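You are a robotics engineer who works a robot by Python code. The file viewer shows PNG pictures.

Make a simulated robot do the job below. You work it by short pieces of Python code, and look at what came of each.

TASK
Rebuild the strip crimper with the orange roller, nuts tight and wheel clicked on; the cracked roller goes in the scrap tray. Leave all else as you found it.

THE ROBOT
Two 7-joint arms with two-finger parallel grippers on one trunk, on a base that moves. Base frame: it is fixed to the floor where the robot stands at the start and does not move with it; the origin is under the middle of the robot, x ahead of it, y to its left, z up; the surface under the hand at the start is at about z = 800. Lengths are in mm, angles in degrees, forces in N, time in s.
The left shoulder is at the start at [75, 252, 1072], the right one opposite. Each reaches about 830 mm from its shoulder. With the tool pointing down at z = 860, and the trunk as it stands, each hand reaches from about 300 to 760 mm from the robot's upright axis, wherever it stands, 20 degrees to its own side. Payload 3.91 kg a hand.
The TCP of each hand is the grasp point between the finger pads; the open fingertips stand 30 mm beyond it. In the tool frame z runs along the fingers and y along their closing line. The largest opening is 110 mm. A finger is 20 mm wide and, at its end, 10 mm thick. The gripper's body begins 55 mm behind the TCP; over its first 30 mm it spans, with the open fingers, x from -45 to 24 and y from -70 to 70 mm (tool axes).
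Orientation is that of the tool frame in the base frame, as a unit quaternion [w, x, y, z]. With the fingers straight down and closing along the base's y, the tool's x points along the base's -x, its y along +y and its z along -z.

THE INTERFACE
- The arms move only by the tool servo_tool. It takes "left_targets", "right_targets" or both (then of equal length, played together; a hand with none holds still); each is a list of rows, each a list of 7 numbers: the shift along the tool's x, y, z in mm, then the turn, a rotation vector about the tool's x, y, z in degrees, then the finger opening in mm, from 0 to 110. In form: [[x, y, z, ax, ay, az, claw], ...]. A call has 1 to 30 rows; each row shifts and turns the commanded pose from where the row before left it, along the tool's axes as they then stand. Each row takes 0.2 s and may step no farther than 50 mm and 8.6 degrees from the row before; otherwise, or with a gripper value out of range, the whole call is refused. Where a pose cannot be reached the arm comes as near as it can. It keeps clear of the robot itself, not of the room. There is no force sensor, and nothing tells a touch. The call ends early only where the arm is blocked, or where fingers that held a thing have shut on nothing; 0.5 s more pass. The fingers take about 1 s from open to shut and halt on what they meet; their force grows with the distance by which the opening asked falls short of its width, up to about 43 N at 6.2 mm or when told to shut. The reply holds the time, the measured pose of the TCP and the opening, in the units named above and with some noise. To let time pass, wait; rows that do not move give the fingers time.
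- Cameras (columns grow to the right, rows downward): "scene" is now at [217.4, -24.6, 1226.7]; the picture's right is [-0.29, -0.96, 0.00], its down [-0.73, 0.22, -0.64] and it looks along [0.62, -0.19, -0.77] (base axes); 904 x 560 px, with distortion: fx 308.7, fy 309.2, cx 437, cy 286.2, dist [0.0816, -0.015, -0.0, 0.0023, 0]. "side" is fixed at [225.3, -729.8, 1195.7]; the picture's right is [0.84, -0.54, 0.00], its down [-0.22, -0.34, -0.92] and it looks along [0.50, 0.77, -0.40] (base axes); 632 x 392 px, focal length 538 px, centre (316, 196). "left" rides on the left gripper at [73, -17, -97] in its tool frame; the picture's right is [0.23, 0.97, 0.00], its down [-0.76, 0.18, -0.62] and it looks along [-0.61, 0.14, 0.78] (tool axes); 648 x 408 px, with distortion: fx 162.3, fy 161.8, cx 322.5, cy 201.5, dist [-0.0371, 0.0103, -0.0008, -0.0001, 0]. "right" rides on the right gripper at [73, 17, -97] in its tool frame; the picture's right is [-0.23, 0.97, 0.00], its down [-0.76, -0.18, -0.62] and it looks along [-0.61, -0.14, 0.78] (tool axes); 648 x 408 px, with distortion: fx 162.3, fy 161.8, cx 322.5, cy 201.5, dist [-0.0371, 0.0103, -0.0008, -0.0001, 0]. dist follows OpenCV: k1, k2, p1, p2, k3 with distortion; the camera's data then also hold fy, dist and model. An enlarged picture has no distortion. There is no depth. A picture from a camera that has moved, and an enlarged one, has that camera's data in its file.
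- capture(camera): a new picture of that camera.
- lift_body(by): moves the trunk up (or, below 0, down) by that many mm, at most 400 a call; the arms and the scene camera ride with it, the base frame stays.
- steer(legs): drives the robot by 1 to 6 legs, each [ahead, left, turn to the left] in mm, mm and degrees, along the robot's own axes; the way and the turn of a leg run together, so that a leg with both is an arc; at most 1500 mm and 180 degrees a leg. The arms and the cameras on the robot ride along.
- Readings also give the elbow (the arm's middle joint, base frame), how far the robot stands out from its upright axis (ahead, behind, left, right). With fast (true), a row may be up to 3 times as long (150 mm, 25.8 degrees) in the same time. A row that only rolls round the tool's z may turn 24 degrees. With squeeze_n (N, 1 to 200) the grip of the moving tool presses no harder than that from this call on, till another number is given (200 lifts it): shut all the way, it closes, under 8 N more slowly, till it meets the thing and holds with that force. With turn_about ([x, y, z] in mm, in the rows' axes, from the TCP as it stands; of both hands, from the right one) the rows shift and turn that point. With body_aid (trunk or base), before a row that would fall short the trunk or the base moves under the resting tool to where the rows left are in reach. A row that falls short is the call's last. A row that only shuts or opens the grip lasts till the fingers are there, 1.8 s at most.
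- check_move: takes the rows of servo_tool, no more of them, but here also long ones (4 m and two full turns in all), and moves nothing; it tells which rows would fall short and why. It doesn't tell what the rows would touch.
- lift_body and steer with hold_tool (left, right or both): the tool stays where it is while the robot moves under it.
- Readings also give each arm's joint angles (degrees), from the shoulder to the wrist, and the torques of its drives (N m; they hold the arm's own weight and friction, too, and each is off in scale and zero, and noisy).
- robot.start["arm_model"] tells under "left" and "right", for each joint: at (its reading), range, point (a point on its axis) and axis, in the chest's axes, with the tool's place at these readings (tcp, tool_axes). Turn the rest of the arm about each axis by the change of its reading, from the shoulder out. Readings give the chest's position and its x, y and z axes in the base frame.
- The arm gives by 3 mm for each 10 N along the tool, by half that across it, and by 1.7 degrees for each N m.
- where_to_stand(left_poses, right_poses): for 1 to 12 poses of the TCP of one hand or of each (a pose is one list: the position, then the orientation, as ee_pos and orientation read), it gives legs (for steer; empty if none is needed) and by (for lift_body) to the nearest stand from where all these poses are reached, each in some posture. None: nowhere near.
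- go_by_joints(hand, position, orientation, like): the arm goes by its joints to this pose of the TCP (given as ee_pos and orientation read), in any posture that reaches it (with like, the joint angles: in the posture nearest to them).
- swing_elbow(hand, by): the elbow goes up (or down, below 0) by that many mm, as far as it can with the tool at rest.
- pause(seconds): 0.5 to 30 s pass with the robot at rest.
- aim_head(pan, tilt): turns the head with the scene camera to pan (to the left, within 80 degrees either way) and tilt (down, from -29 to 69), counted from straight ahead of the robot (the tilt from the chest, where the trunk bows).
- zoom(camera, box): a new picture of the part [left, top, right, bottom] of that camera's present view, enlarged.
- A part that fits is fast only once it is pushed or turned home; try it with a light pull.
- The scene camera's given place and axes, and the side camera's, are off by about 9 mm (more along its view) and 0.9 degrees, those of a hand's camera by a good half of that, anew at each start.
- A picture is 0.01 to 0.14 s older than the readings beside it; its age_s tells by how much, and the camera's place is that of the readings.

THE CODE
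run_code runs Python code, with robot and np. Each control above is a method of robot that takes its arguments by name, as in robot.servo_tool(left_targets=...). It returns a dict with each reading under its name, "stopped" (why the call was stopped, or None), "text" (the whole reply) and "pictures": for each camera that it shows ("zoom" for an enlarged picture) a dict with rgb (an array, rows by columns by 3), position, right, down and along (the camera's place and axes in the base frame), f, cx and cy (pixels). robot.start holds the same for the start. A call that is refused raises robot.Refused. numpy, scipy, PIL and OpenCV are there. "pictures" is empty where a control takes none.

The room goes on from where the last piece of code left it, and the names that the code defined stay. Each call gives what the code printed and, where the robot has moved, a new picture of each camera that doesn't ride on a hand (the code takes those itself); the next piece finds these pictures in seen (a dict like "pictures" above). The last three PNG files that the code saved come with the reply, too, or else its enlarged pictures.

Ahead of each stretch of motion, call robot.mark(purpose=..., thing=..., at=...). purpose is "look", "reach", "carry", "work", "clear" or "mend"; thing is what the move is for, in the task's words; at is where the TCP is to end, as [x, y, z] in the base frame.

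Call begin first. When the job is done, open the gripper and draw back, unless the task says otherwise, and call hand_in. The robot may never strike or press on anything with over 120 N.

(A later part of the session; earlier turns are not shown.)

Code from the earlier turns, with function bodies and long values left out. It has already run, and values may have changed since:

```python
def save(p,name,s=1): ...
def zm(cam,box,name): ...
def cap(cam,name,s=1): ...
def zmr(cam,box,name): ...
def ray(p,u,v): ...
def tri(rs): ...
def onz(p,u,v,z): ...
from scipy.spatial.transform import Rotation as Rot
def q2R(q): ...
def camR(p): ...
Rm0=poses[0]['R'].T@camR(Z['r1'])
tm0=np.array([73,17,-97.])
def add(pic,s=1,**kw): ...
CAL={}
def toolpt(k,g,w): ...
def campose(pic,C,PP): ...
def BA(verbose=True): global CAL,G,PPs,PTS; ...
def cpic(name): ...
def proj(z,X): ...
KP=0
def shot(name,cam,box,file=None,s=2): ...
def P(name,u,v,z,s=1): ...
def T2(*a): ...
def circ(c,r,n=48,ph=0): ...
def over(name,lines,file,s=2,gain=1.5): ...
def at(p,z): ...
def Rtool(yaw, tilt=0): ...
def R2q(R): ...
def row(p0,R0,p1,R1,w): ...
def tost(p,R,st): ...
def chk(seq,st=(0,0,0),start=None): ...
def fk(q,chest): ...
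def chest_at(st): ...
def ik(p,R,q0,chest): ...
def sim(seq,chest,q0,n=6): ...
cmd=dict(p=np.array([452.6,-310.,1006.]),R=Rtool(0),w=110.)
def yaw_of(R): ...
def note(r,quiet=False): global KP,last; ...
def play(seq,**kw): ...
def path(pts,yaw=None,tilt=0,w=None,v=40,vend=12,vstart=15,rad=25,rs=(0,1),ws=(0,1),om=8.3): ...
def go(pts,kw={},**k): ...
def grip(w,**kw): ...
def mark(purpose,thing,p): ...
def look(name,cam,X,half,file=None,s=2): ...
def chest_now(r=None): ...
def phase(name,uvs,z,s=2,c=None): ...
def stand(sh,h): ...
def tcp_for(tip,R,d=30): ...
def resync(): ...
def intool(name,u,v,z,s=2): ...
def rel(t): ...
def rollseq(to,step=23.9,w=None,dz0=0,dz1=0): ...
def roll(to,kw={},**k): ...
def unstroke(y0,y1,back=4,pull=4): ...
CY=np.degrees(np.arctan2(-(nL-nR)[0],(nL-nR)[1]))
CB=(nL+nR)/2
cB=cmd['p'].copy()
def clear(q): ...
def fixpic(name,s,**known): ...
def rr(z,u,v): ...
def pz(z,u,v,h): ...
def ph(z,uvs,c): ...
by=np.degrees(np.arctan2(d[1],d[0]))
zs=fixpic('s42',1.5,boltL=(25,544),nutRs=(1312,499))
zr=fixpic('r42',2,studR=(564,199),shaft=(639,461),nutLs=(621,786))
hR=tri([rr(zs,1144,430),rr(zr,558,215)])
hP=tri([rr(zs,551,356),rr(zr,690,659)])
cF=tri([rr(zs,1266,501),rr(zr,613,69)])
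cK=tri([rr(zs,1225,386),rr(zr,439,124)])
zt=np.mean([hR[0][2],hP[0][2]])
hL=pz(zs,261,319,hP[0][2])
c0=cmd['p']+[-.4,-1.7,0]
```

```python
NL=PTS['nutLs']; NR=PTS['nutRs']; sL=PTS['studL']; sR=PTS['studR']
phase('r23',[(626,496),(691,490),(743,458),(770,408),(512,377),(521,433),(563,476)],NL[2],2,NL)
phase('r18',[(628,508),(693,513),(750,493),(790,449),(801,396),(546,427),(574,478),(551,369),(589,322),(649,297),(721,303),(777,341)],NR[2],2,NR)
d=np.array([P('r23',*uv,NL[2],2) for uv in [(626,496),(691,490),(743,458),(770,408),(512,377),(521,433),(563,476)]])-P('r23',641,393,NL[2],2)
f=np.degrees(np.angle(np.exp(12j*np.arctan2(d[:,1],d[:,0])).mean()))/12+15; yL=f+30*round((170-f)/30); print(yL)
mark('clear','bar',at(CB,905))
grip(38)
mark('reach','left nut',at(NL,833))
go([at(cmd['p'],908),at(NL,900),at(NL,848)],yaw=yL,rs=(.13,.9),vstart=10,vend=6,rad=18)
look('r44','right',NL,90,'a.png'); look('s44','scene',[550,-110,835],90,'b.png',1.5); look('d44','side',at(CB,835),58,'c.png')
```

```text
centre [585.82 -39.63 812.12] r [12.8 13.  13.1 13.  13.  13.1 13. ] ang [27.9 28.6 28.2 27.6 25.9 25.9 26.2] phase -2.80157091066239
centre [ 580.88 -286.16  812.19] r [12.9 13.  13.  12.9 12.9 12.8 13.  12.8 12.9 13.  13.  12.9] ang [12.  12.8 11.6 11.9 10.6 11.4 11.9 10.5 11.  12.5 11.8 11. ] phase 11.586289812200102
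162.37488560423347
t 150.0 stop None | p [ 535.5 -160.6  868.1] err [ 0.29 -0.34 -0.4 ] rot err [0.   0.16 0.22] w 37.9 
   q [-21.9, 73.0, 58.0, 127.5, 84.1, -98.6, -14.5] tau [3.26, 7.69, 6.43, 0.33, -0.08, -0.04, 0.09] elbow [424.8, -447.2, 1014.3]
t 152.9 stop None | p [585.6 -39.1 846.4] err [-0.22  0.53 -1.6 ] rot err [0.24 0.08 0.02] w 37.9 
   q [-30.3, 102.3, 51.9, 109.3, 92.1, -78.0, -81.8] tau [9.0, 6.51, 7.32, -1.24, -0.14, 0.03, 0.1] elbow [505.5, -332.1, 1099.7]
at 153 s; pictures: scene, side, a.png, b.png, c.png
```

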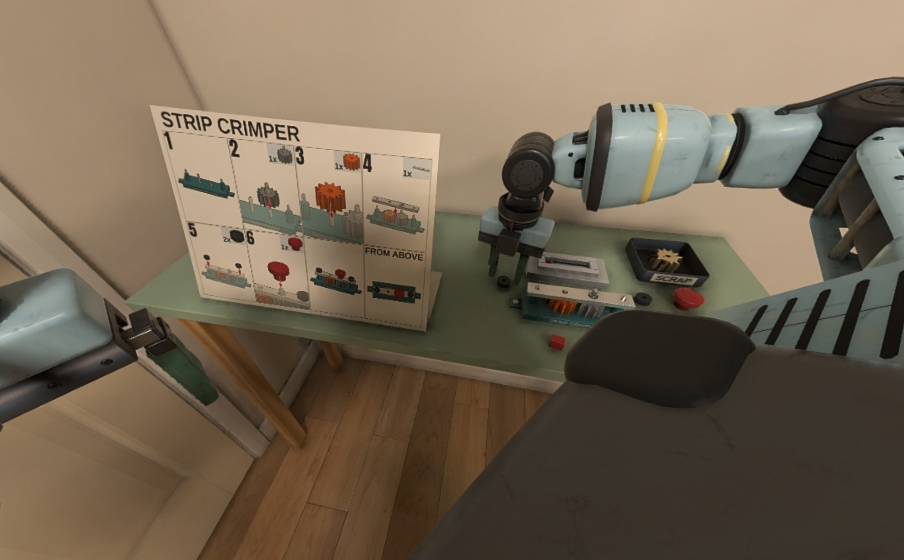

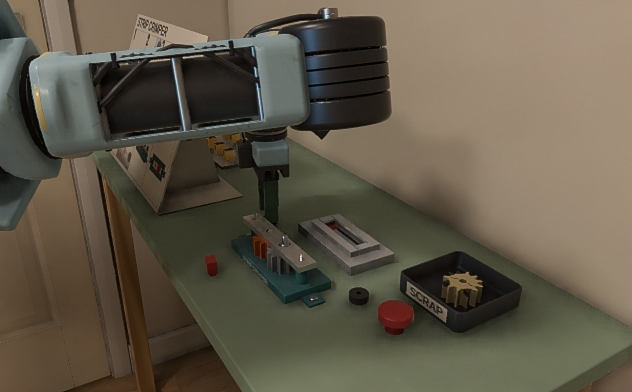

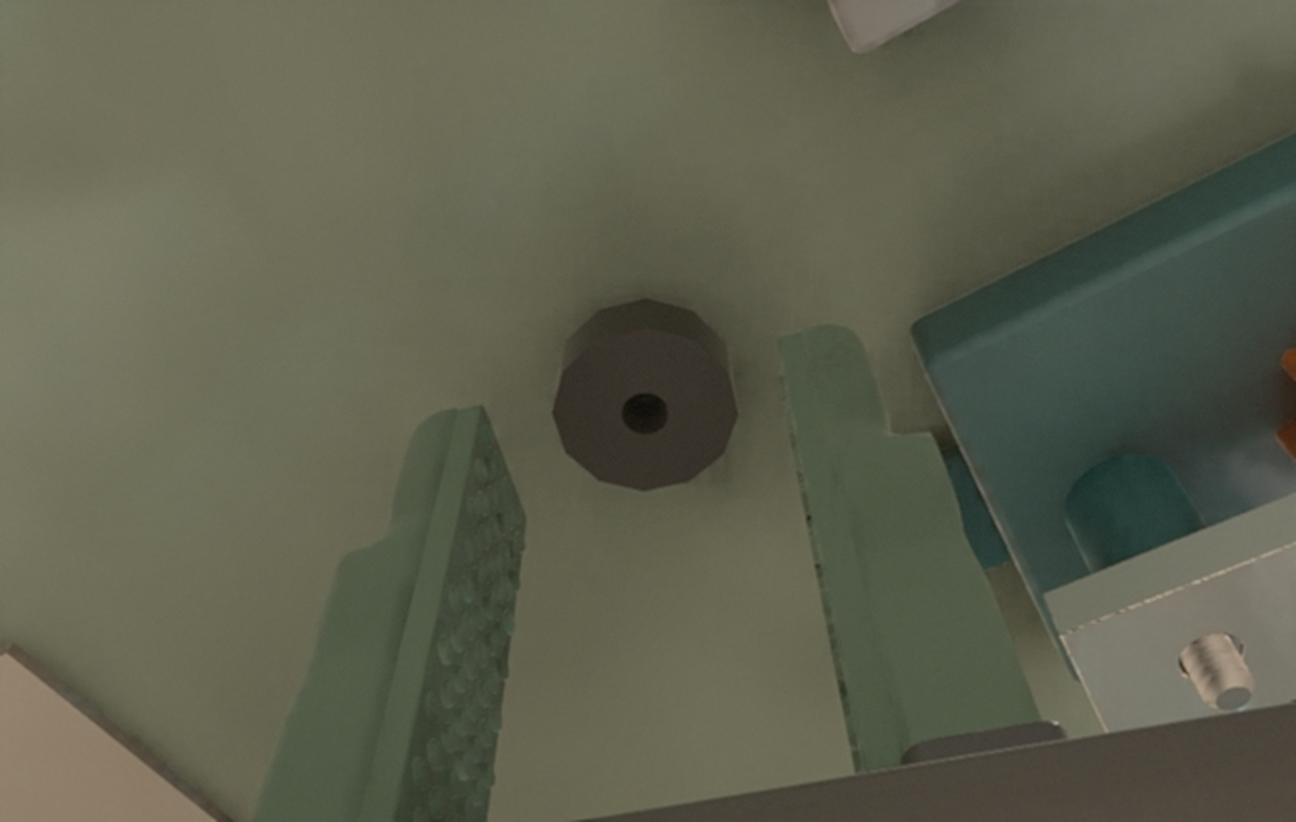

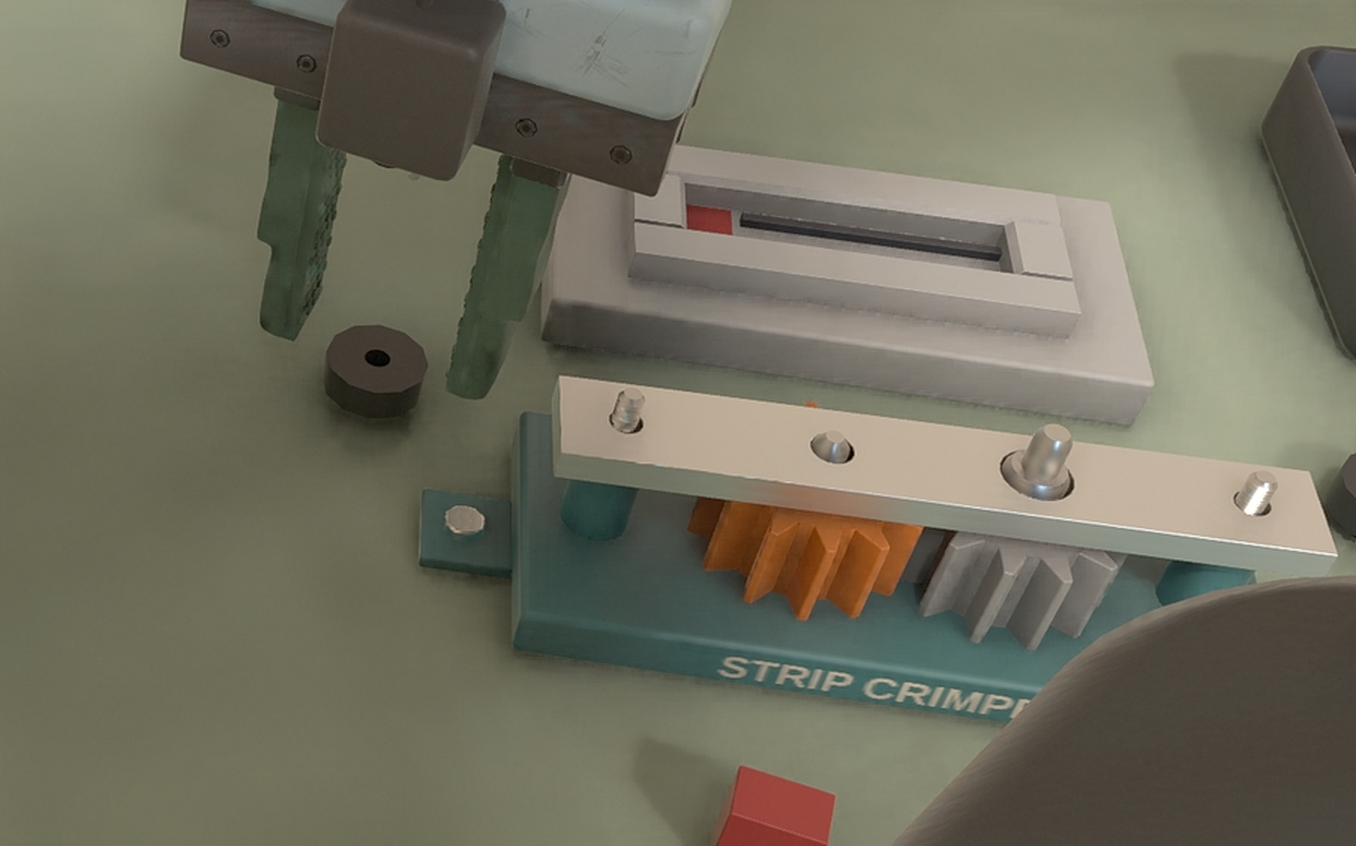

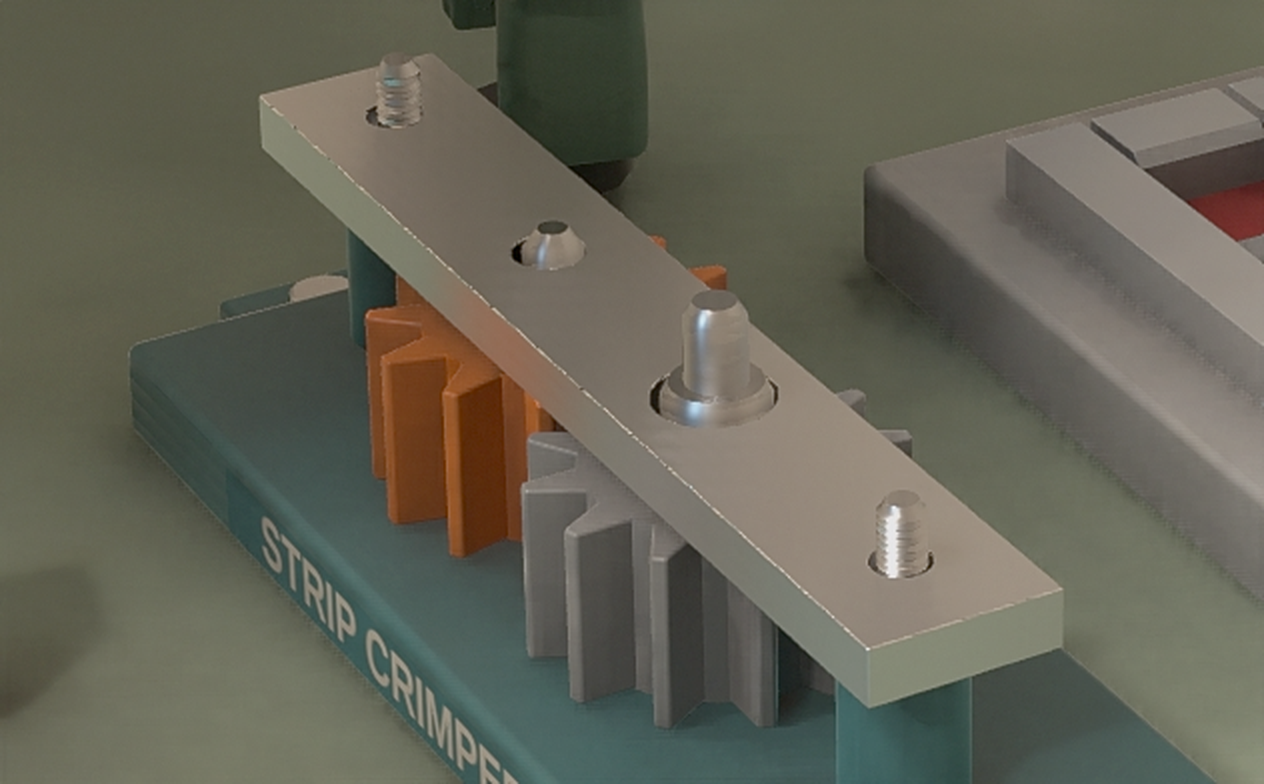

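```python
zr=fixpic('r44',2,nutLs=(645,413),studL=(1234,698))
def tcp_of(z):
    c=CAL['right']; Rc=np.array([z['right'],z['down'],z['along']]).T; R=Rc@(Rm0@Rot.from_rotvec(np.radians(c[3:])).as_matrix()).T
    return z['position']-R@(tm0+c[:3])
t=tcp_of(zr); print('tcp',t)
d=at(NL,832.6)-t; d[2]=832.6-cmd['p'][2]
go([cmd['p']+d],vend=4)
grip(0)
shot('r45','right',[250,140,390,228]); over('r45',[],'a.png'); kL=KP
assert 22<last['right_gripper_width']<26
mark('carry','left nut',at(sL,883))
go([at(cmd['p'],902),at(sL,904)+[-.3,.5,0],at(sL,891)+[-.3,.5,0]],yaw=249,rs=(.3,.95),vstart=8,vend=4,rad=12,om=16,kw=dict(fast=True))
shot('r46','right',[240,110,420,224]); over('r46',[],'a.png'); look('s46','scene',at(sL,860),75,'b.png',1.5); look('d46','side',at(sL,855),53,'c.png')
```

```text
r44 shift [ 0.01 -0.39  0.84 -0.02  0.03  0.01] res 0.09186808098769388
tcp [585.56 -39.53 847.26]
t 153.7 stop None | p [586.9 -38.7 831.7] err [ 0.82  1.03 -0.9 ] rot err [ 0.13  0.1  -0.09] w 37.9 
   q [-31.9, 103.1, 50.8, 108.6, 91.4, -75.5, -81.7] tau [10.57, 4.77, 7.05, -0.96, -0.14, -0.1, 0.09] elbow [507.3, -329.1, 1101.2]
t 154.2 stop None | p [586.8 -38.9 831.7] err [ 0.72  0.83 -0.9 ] rot err [ 0.13  0.1  -0.09] w 24.6 
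   q [-31.9, 103.1, 50.8, 108.6, 91.4, -75.5, -81.7] tau [9.7, 5.82, 7.35, -0.97, -0.06, -0.01, 0.09] elbow [507.3, -329.1, 1101.2]
t 156.5 stop None | p [535.2 -91.4 891.9] err [-1.91 -0.61  0.9 ] rot err [ 0.22 -0.12 -0.1 ] w 24.6 
   q [-17.3, 88.2, 51.3, 124.3, 90.3, -92.5, -164.8] tau [6.65, 8.09, 6.84, -0.43, -0.15, 0.11, 0.05] elbow [472.6, -394.2, 1065.6]
at 156 s; pictures: scene, side, a.png, b.png, c.png
```

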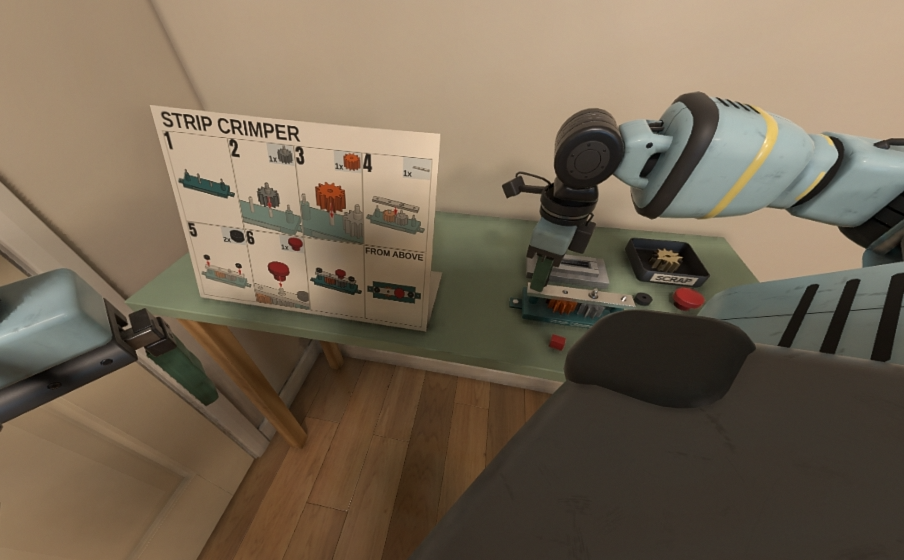

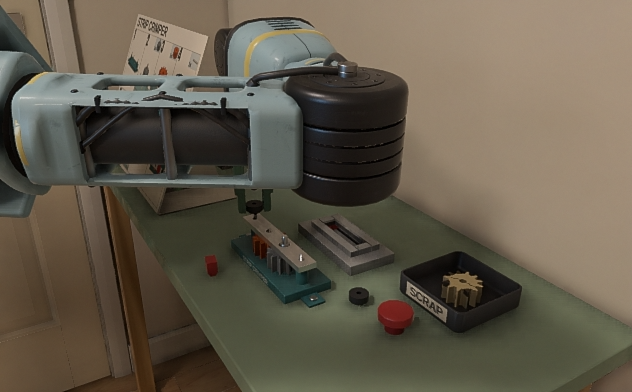

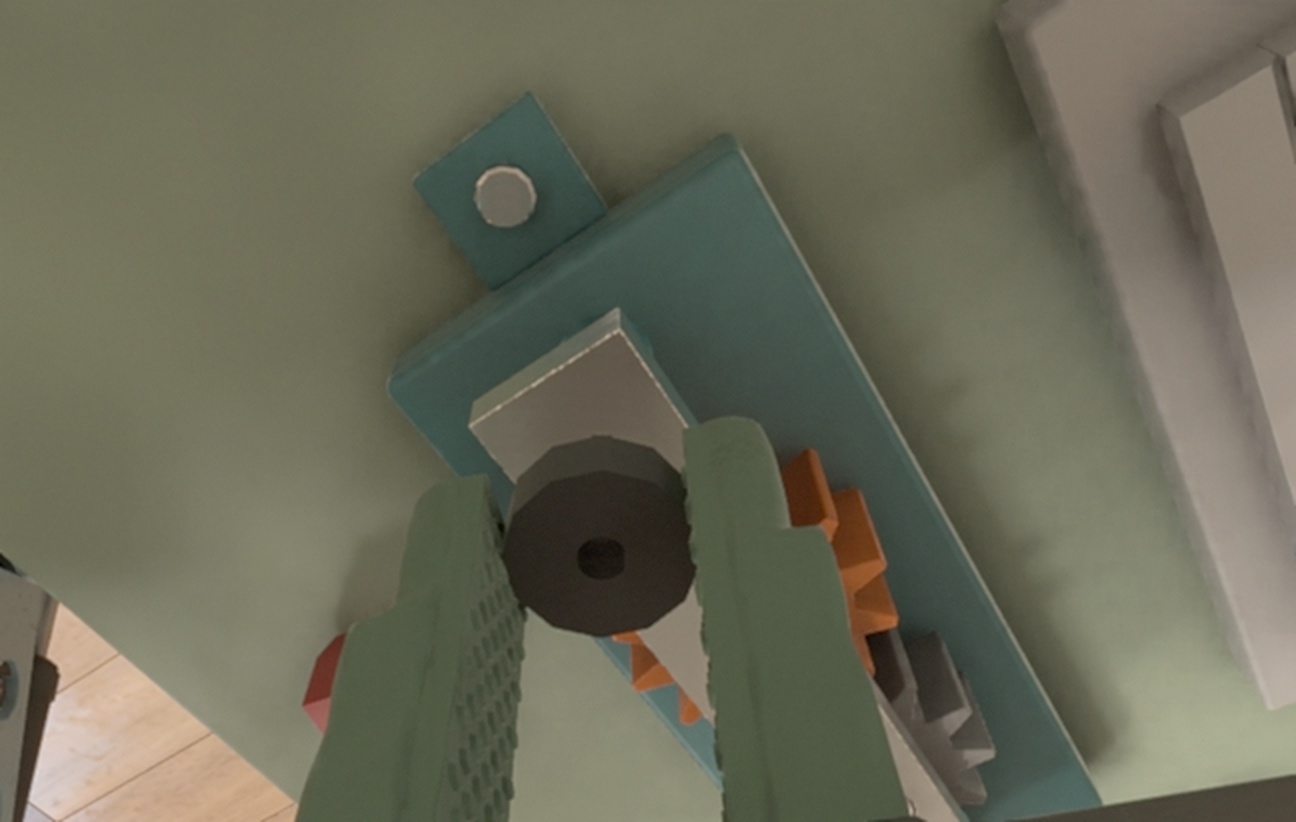

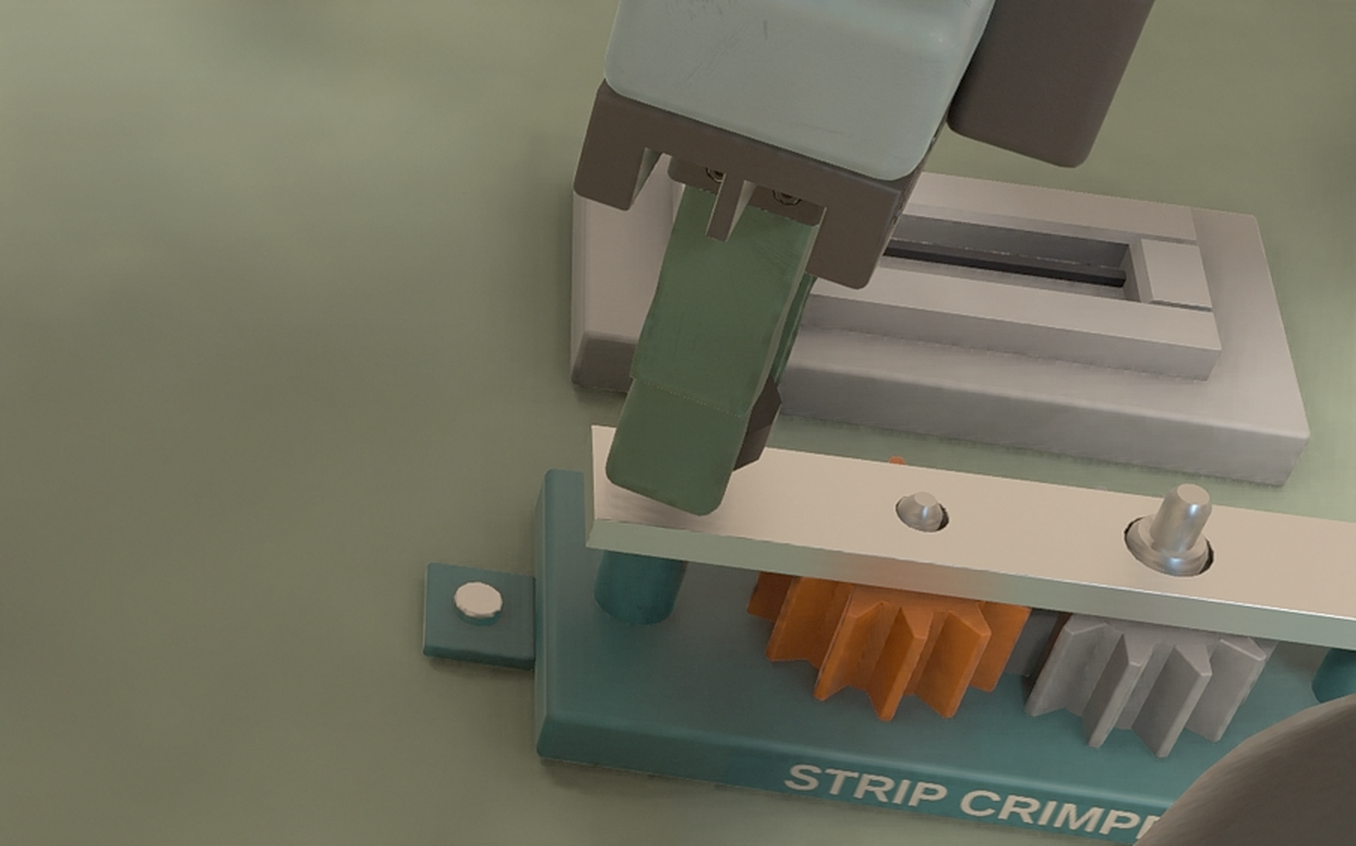

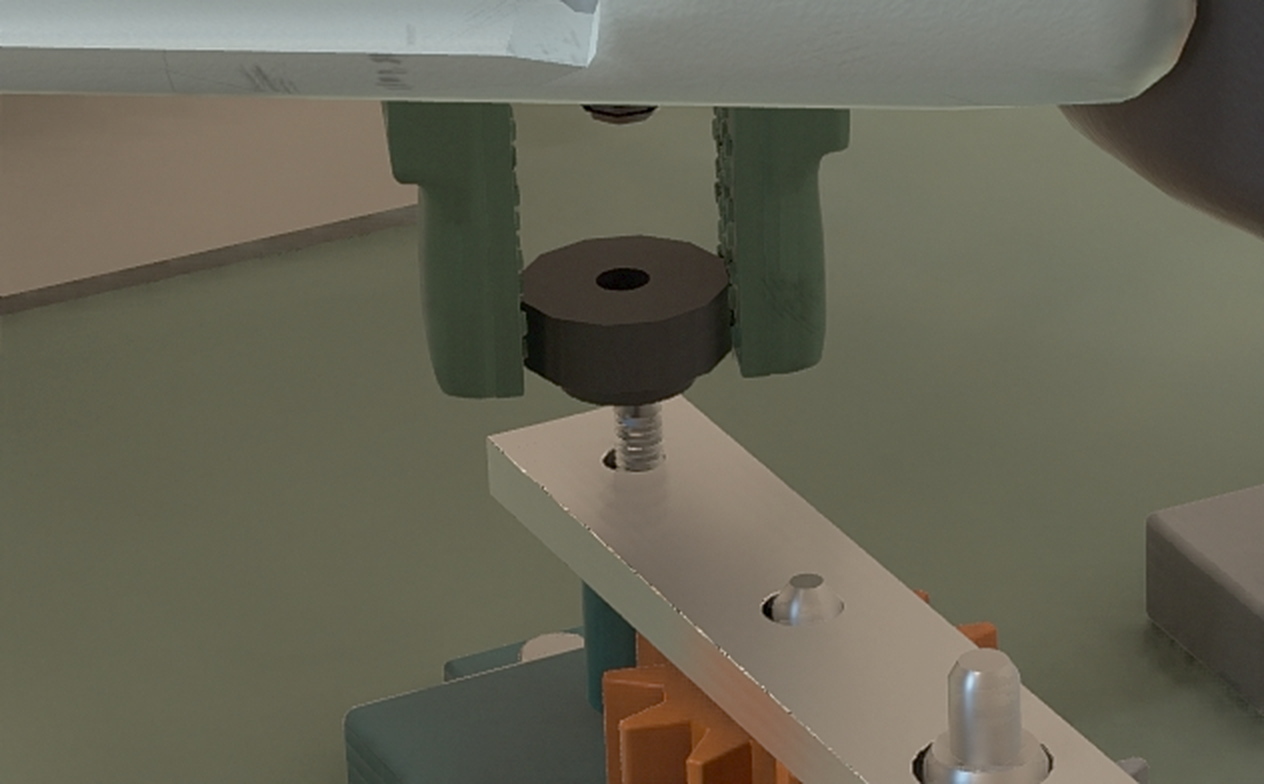

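```python
zd=fixpic('d46',2,pin=(806,581),shaft=(982,660))
zr=fixpic('r46',2,boltL=(506,197),baseFL=(387,387))
h=tri([rr(zd,623,279),rr(zr,601,558)]); print(h,h[0]-sL,'tcp',tcp_of(zr))
print([pz(zd,623,279,z_)-sL for z_ in (870.5,871,871.5)],[pz(zr,601,558,z_)-sL for z_ in (870.5,871,871.5)])
```

```text
d46 shift [ 0.    0.03  0.02  0.01 -0.   -0.  ] res 0.043879691223292806
r46 shift [ 0.58 -0.15 -0.22 -0.   -0.04  0.03] res 0.14425879723280402
(array([535.52, -92.4 , 870.81]), [0.1, 0.1]) [-1.89 -1.11 17.02] tcp [535.9  -91.58 891.65]
[array([-1.51, -0.58, 16.71]), array([-1.98, -1.57, 17.21]), array([-2.45, -2.56, 17.71])] [array([-2.1 , -1.23, 16.71]), array([-1.91, -0.96, 17.21]), array([-1.73, -0.7 , 17.71])]
at 156 s; pictures: none, as the robot has not moved
```

```python
go([cmd['p']+[1.3,.8,-3]],vend=3,vstart=3)
shot('r47','right',[240,110,420,224]); over('r47',[],'a.png'); look('d47','side',at(sL,855),53,'c.png')
```

```text
t 156.9 stop None | p [537.4 -90.5 888. ] err [-1.01 -0.51  0.  ] rot err [ 0.22 -0.12 -0.19] w 24.6 
   q [-17.5, 88.6, 51.0, 123.9, 90.2, -91.9, -164.9] tau [6.23, 8.58, 6.93, -0.44, -0.11, 0.13, 0.06] elbow [472.2, -393.3, 1066.0]
at 157 s; pictures: scene, side, a.png, c.png
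```

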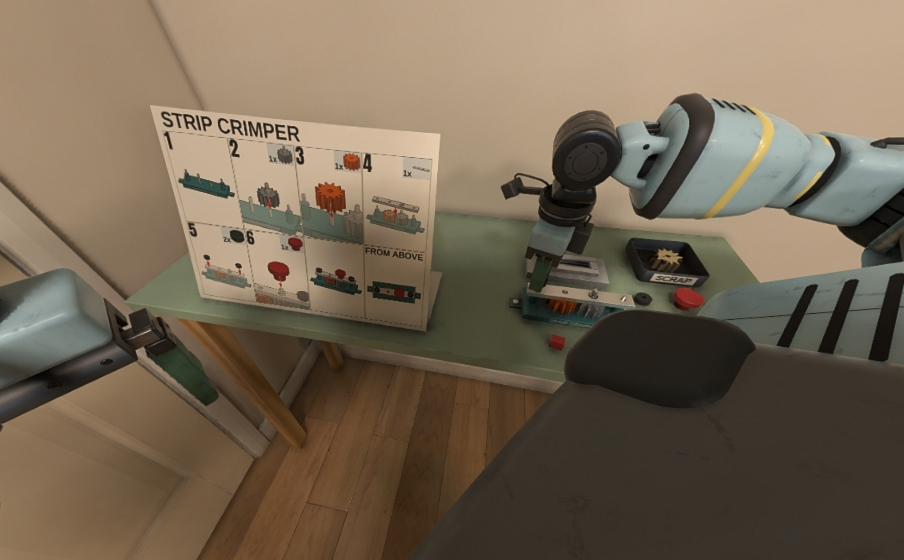

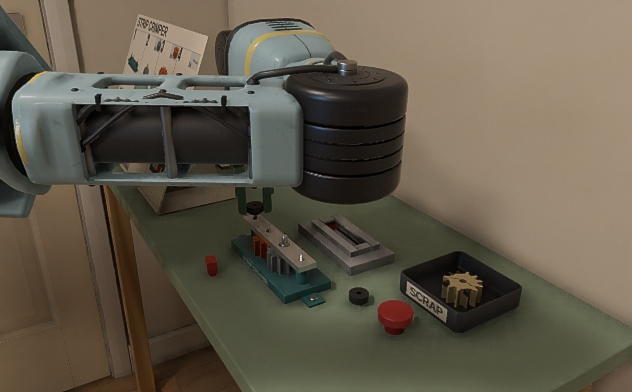

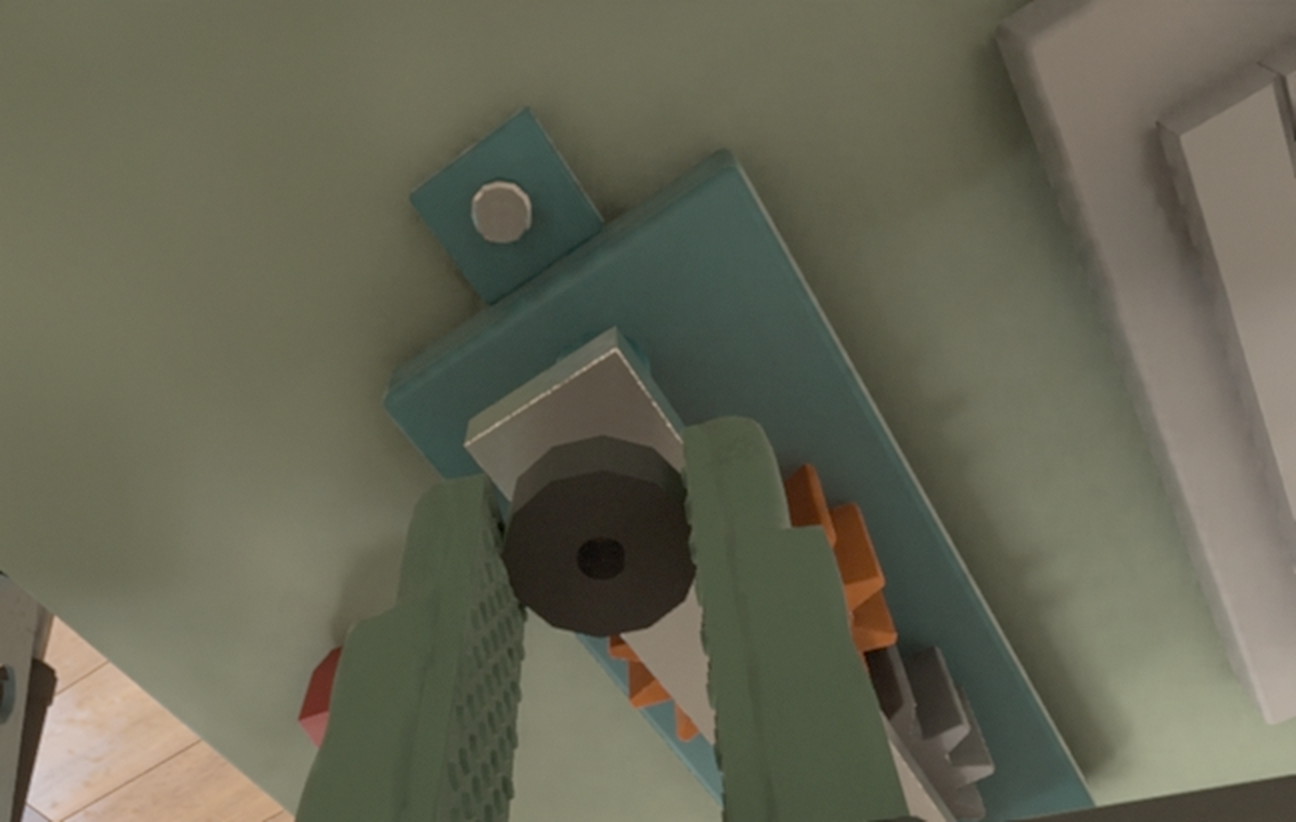

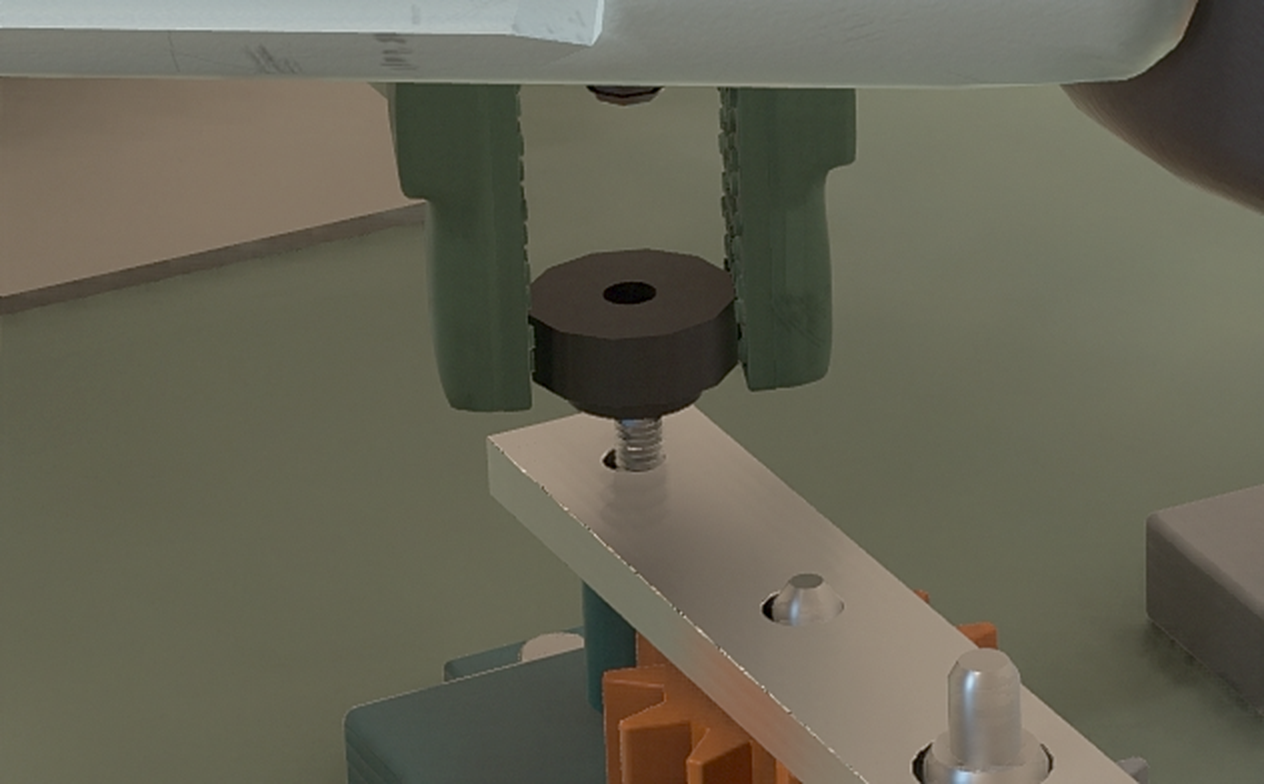

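```python
zd=fixpic('d47',2,pin=(806,581),shaft=(982,660))
zr=fixpic('r47',2,boltL=(502,212),baseFL=(384,403))
h=tri([rr(zd,629,292),rr(zr,601,558)]); o=h[0]-sL; print(h,o)
assert np.hypot(*o[:2])<1.2
go([cmd['p']+[-o[0]*.5,-o[1]*.5,861.2-h[0][2]]],v=4,vend=3,vstart=3)
look('d48','side',at(sL,855),53,'b.png')
mark('work','left nut',at(sL,880))
roll(-81,step=20,dz0=-.4,dz1=-.2)
shot('r49','right',[240,110,420,224]); over('r49',[],'a.png'); look('d49','side',at(sL,855),53,'c.png')
```

```text
d47 shift [ 0.    0.03  0.02  0.01 -0.   -0.  ] res 0.043879691223292806
r47 shift [-0.32 -0.16  0.22 -0.01  0.03  0.  ] res 0.0539680367169089
(array([536.91, -91.08, 868.21]), [0.1, 0.1]) [-0.5   0.21 14.42]
t 157.6 stop None | p [537.9 -90.  883.8] err [-0.76  0.09  2.81] rot err [ 0.09  0.06 -0.19] w 24.6 
   q [-17.9, 88.7, 50.4, 123.6, 89.9, -91.0, -165.1] tau [5.57, 8.58, 5.83, -1.58, -0.76, 0.49, -0.06] elbow [476.3, -393.7, 1066.6]
t 161.6 stop None | p [537.9 -91.  884.3] err [-0.76 -0.91  3.91] rot err [0.22 0.26 0.41] w 24.6 
   q [-5.6, 88.4, 38.1, 123.5, 89.7, -91.3, 164.4] tau [6.31, 9.28, 6.29, -1.71, -1.09, 0.51, 0.14] elbow [472.3, -391.2, 1065.5]
at 162 s; pictures: scene, side, b.png, a.png, c.png
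```

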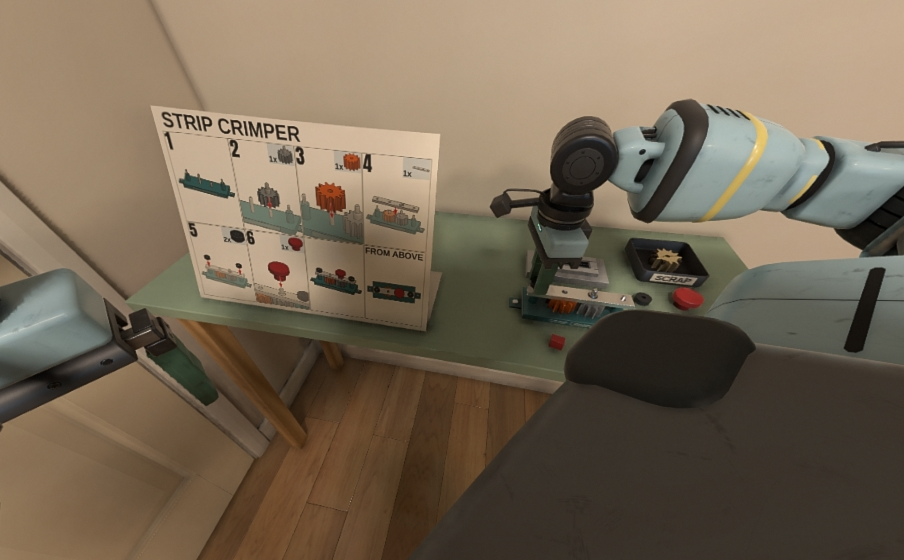

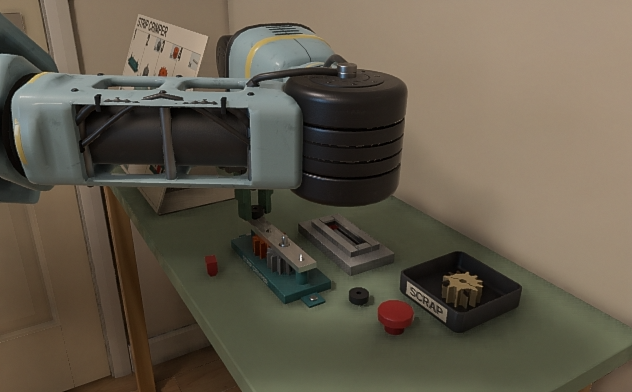

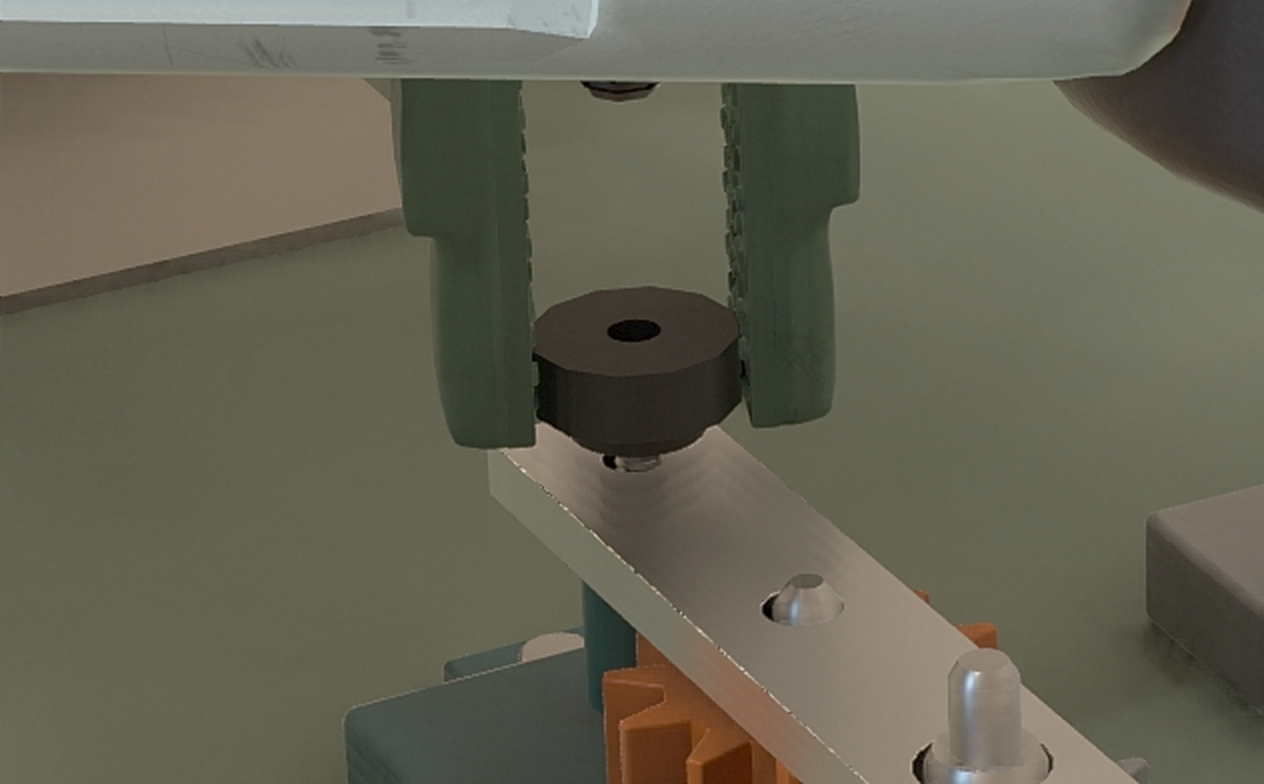

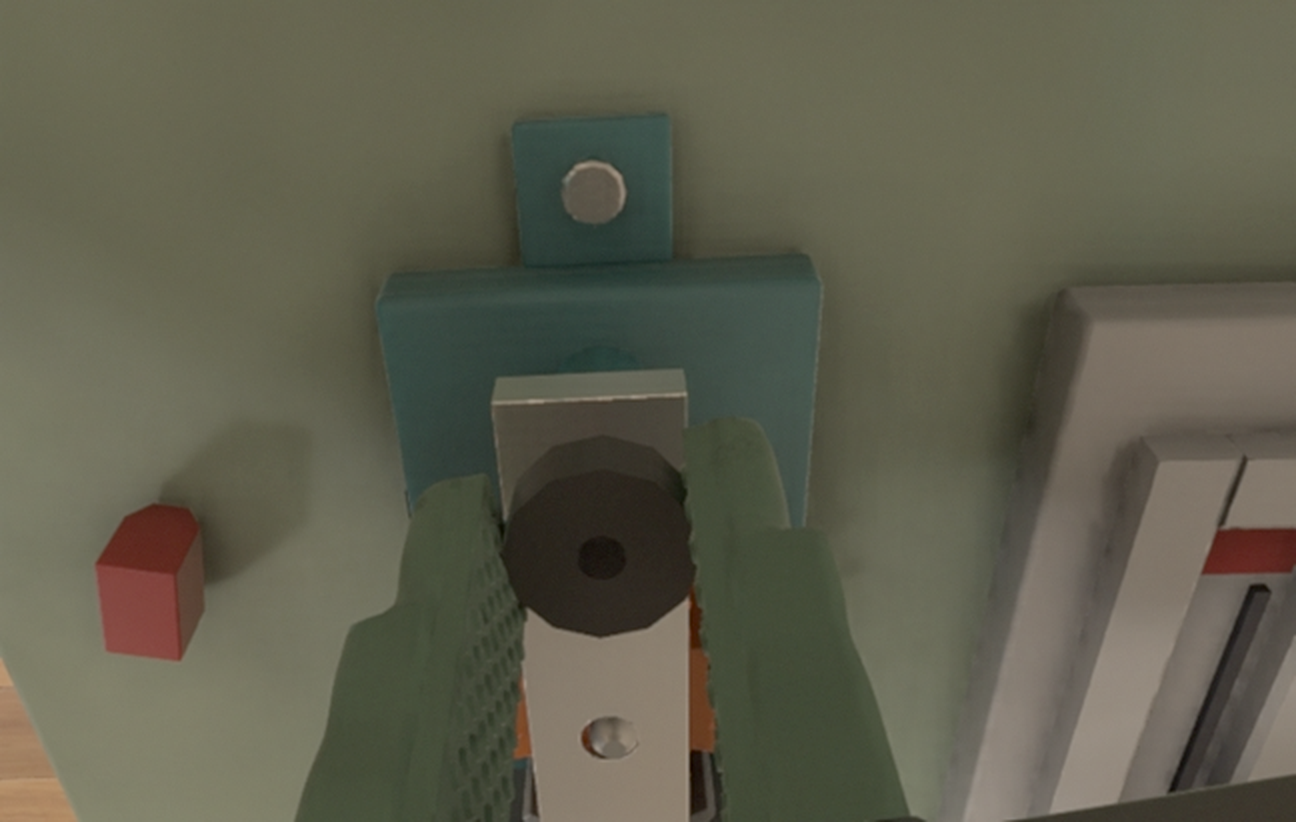

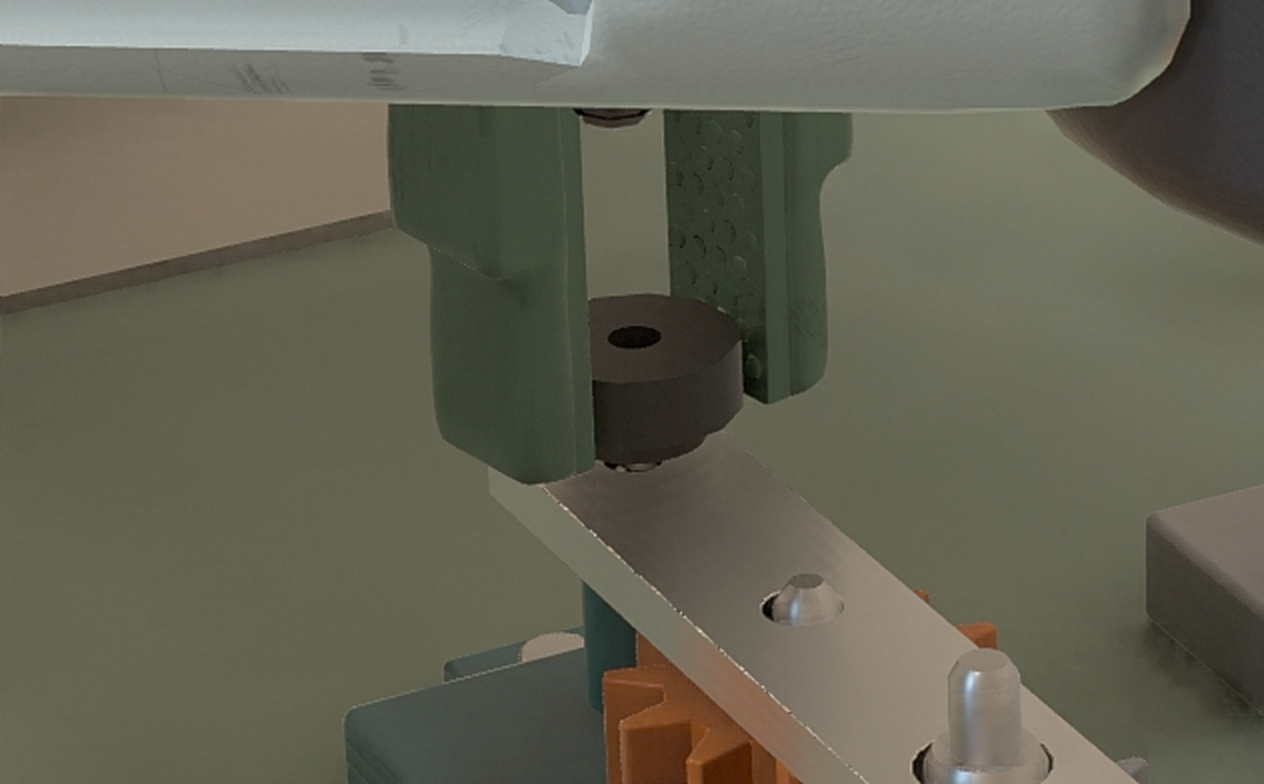

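```python
def height(z,u,v,c):
    o,d=rr(z,u,v); t=((c[:2]-o[:2])@d[:2])/(d[:2]@d[:2]); return o[2]+t*d[2]
z0_=fixpic('d19',2,pin=(364,158),shaft=(461,201))
print('start',height(zd,634,330.5,sL),'now',height(zd,634,337,sL),'as found',height(z0_,268,35.5,sL))
top=height(zd,634,337,sL)
def rewind(p,y):
    p=np.array(p,float)
    play([(p,cmd['R'],0)]*int(np.linalg.norm(p-cmd['p'])>.3)+[(p,cmd['R'],36)]); roll(y); grip(0)
p=[537.6,-90.6,top+20.2]
for i in range(3):
    rewind(p,249); roll(-81,dz0=-.5,dz1=-.42); p=cmd['p']
shot('r50','right',[240,110,420,224]); over('r50',[],'a.png'); look('d50','side',at(sL,855),53,'c.png')
```

```text
d19 shift [ 0.04 -0.13 -0.07 -0.01  0.01 -0.01] res 0.11656595629903273
start 862.9977591128352 now 862.1236913580739 as found 858.6309127796433
t 162.2 stop None | p [538.1 -91.4 884.5] err [ 0.5  -0.8   2.18] rot err [0.22 0.26 0.24] w 35.5 
   q [-5.4, 88.1, 38.2, 123.7, 89.6, -91.6, 164.4] tau [6.17, 10.74, 6.37, -0.77, 0.03, 0.03, 0.13] elbow [477.2, -393.6, 1063.0]
t 165.8 stop None | p [538.4 -90.6 882.3] err [ 0.8   0.   -0.02] rot err [-0.22 -0.29  0.22] w 35.5 
   q [3.8, 88.2, 28.9, 123.8, 89.0, -91.9, -165.2] tau [6.92, 11.62, 6.42, -0.18, -0.04, 0.03, 0.08] elbow [474.7, -390.4, 1062.0]
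t 166.3 stop None | p [538.1 -90.6 882.2] err [ 0.5   0.   -0.12] rot err [ 0.22 -0.12  0.22] w 23.7 
   q [4.0, 87.5, 29.1, 123.9, 88.8, -92.1, -165.4] tau [6.36, 11.81, 6.87, -0.87, -0.24, -0.1, 0.11] elbow [474.1, -393.7, 1060.2]
t 169.9 stop None | p [537.5 -90.4 880.9] err [-0.1  0.2 -0.5] rot err [ 0.15  0.17 -0.08] w 24.0 
   q [8.4, 87.1, 24.6, 123.8, 88.6, -92.4, 164.9] tau [7.04, 12.06, 7.27, -0.74, -0.57, -0.43, 0.13] elbow [475.1, -389.4, 1056.7]
t 170.7 stop None | p [537.6 -90.6 881. ] err [ 0.   0.  -0.4] rot err [ 0.16  0.01 -0.08] w 35.7 
   q [8.4, 87.1, 24.6, 123.8, 88.6, -92.3, 164.9] tau [6.75, 11.68, 6.95, -0.71, -0.08, 0.07, 0.08] elbow [475.1, -389.4, 1056.7]
t 174.5 stop None | p [537.  -91.6 880.8] err [-0.6 -1.  -0.6] rot err [ 0.06 -0.09 -0.03] w 35.7 
   q [9.9, 87.4, 23.1, 123.7, 88.8, -92.4, -165.2] tau [6.24, 12.22, 6.89, -0.87, 0.01, 0.06, 0.14] elbow [474.2, -396.6, 1056.2]
t 175.0 stop None | p [536.9 -91.5 880.7] err [-0.7 -0.9 -0.7] rot err [-0.09 -0.06 -0.1 ] w 24.1 
   q [9.9, 87.5, 23.1, 123.7, 88.8, -92.4, -165.2] tau [6.52, 12.03, 6.88, -0.35, -0.04, 0.13, 0.08] elbow [474.2, -396.6, 1056.2]
t 178.6 stop None | p [538.1 -89.2 879.9] err [ 0.5   1.4  -0.58] rot err [ 0.06  0.25 -0.08] w 23.7 
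   q [10.3, 87.4, 22.3, 123.7, 88.7, -92.1, 164.8] tau [6.8, 12.19, 6.9, -0.02, -0.42, 0.01, 0.1] elbow [475.5, -389.8, 1062.4]
t 179.2 stop None | p [538.3 -89.6 880. ] err [ 0.7   1.   -0.48] rot err [ 0.07  0.09 -0.24] w 35.8 
   q [10.3, 87.2, 22.4, 123.7, 88.6, -92.3, 164.8] tau [6.26, 12.85, 6.79, -0.89, 0.02, 0.11, 0.08] elbow [475.5, -393.8, 1057.6]
t 182.8 stop None | p [538.  -89.6 880.1] err [ 0.4   1.   -0.38] rot err [-0.16  0.03  0.32] w 35.8 
   q [11.3, 87.5, 21.3, 123.7, 88.7, -92.4, -165.3] tau [7.12, 12.69, 6.95, -0.22, -0.05, -0.05, 0.08] elbow [473.9, -392.3, 1058.6]
t 183.3 stop None | p [538.3 -89.7 880.1] err [ 0.7   0.9  -0.38] rot err [-0.16  0.03  0.32] w 24.6 
   q [11.3, 87.5, 21.3, 123.7, 88.6, -92.4, -165.3] tau [6.3, 12.33, 6.89, -0.44, 0.19, 0.03, 0.09] elbow [473.9, -392.3, 1058.6]
t 186.9 stop None | p [537.9 -90.  879.4] err [ 0.3   0.6  -0.16] rot err [-0.16 -0.01 -0.08] w 24.6 
   q [11.2, 87.4, 21.3, 123.8, 88.4, -92.3, 165.1] tau [7.38, 12.76, 6.6, -0.4, -0.02, 0.1, 0.13] elbow [474.9, -393.1, 1059.2]
at 187 s; pictures: scene, side, a.png, c.png
```

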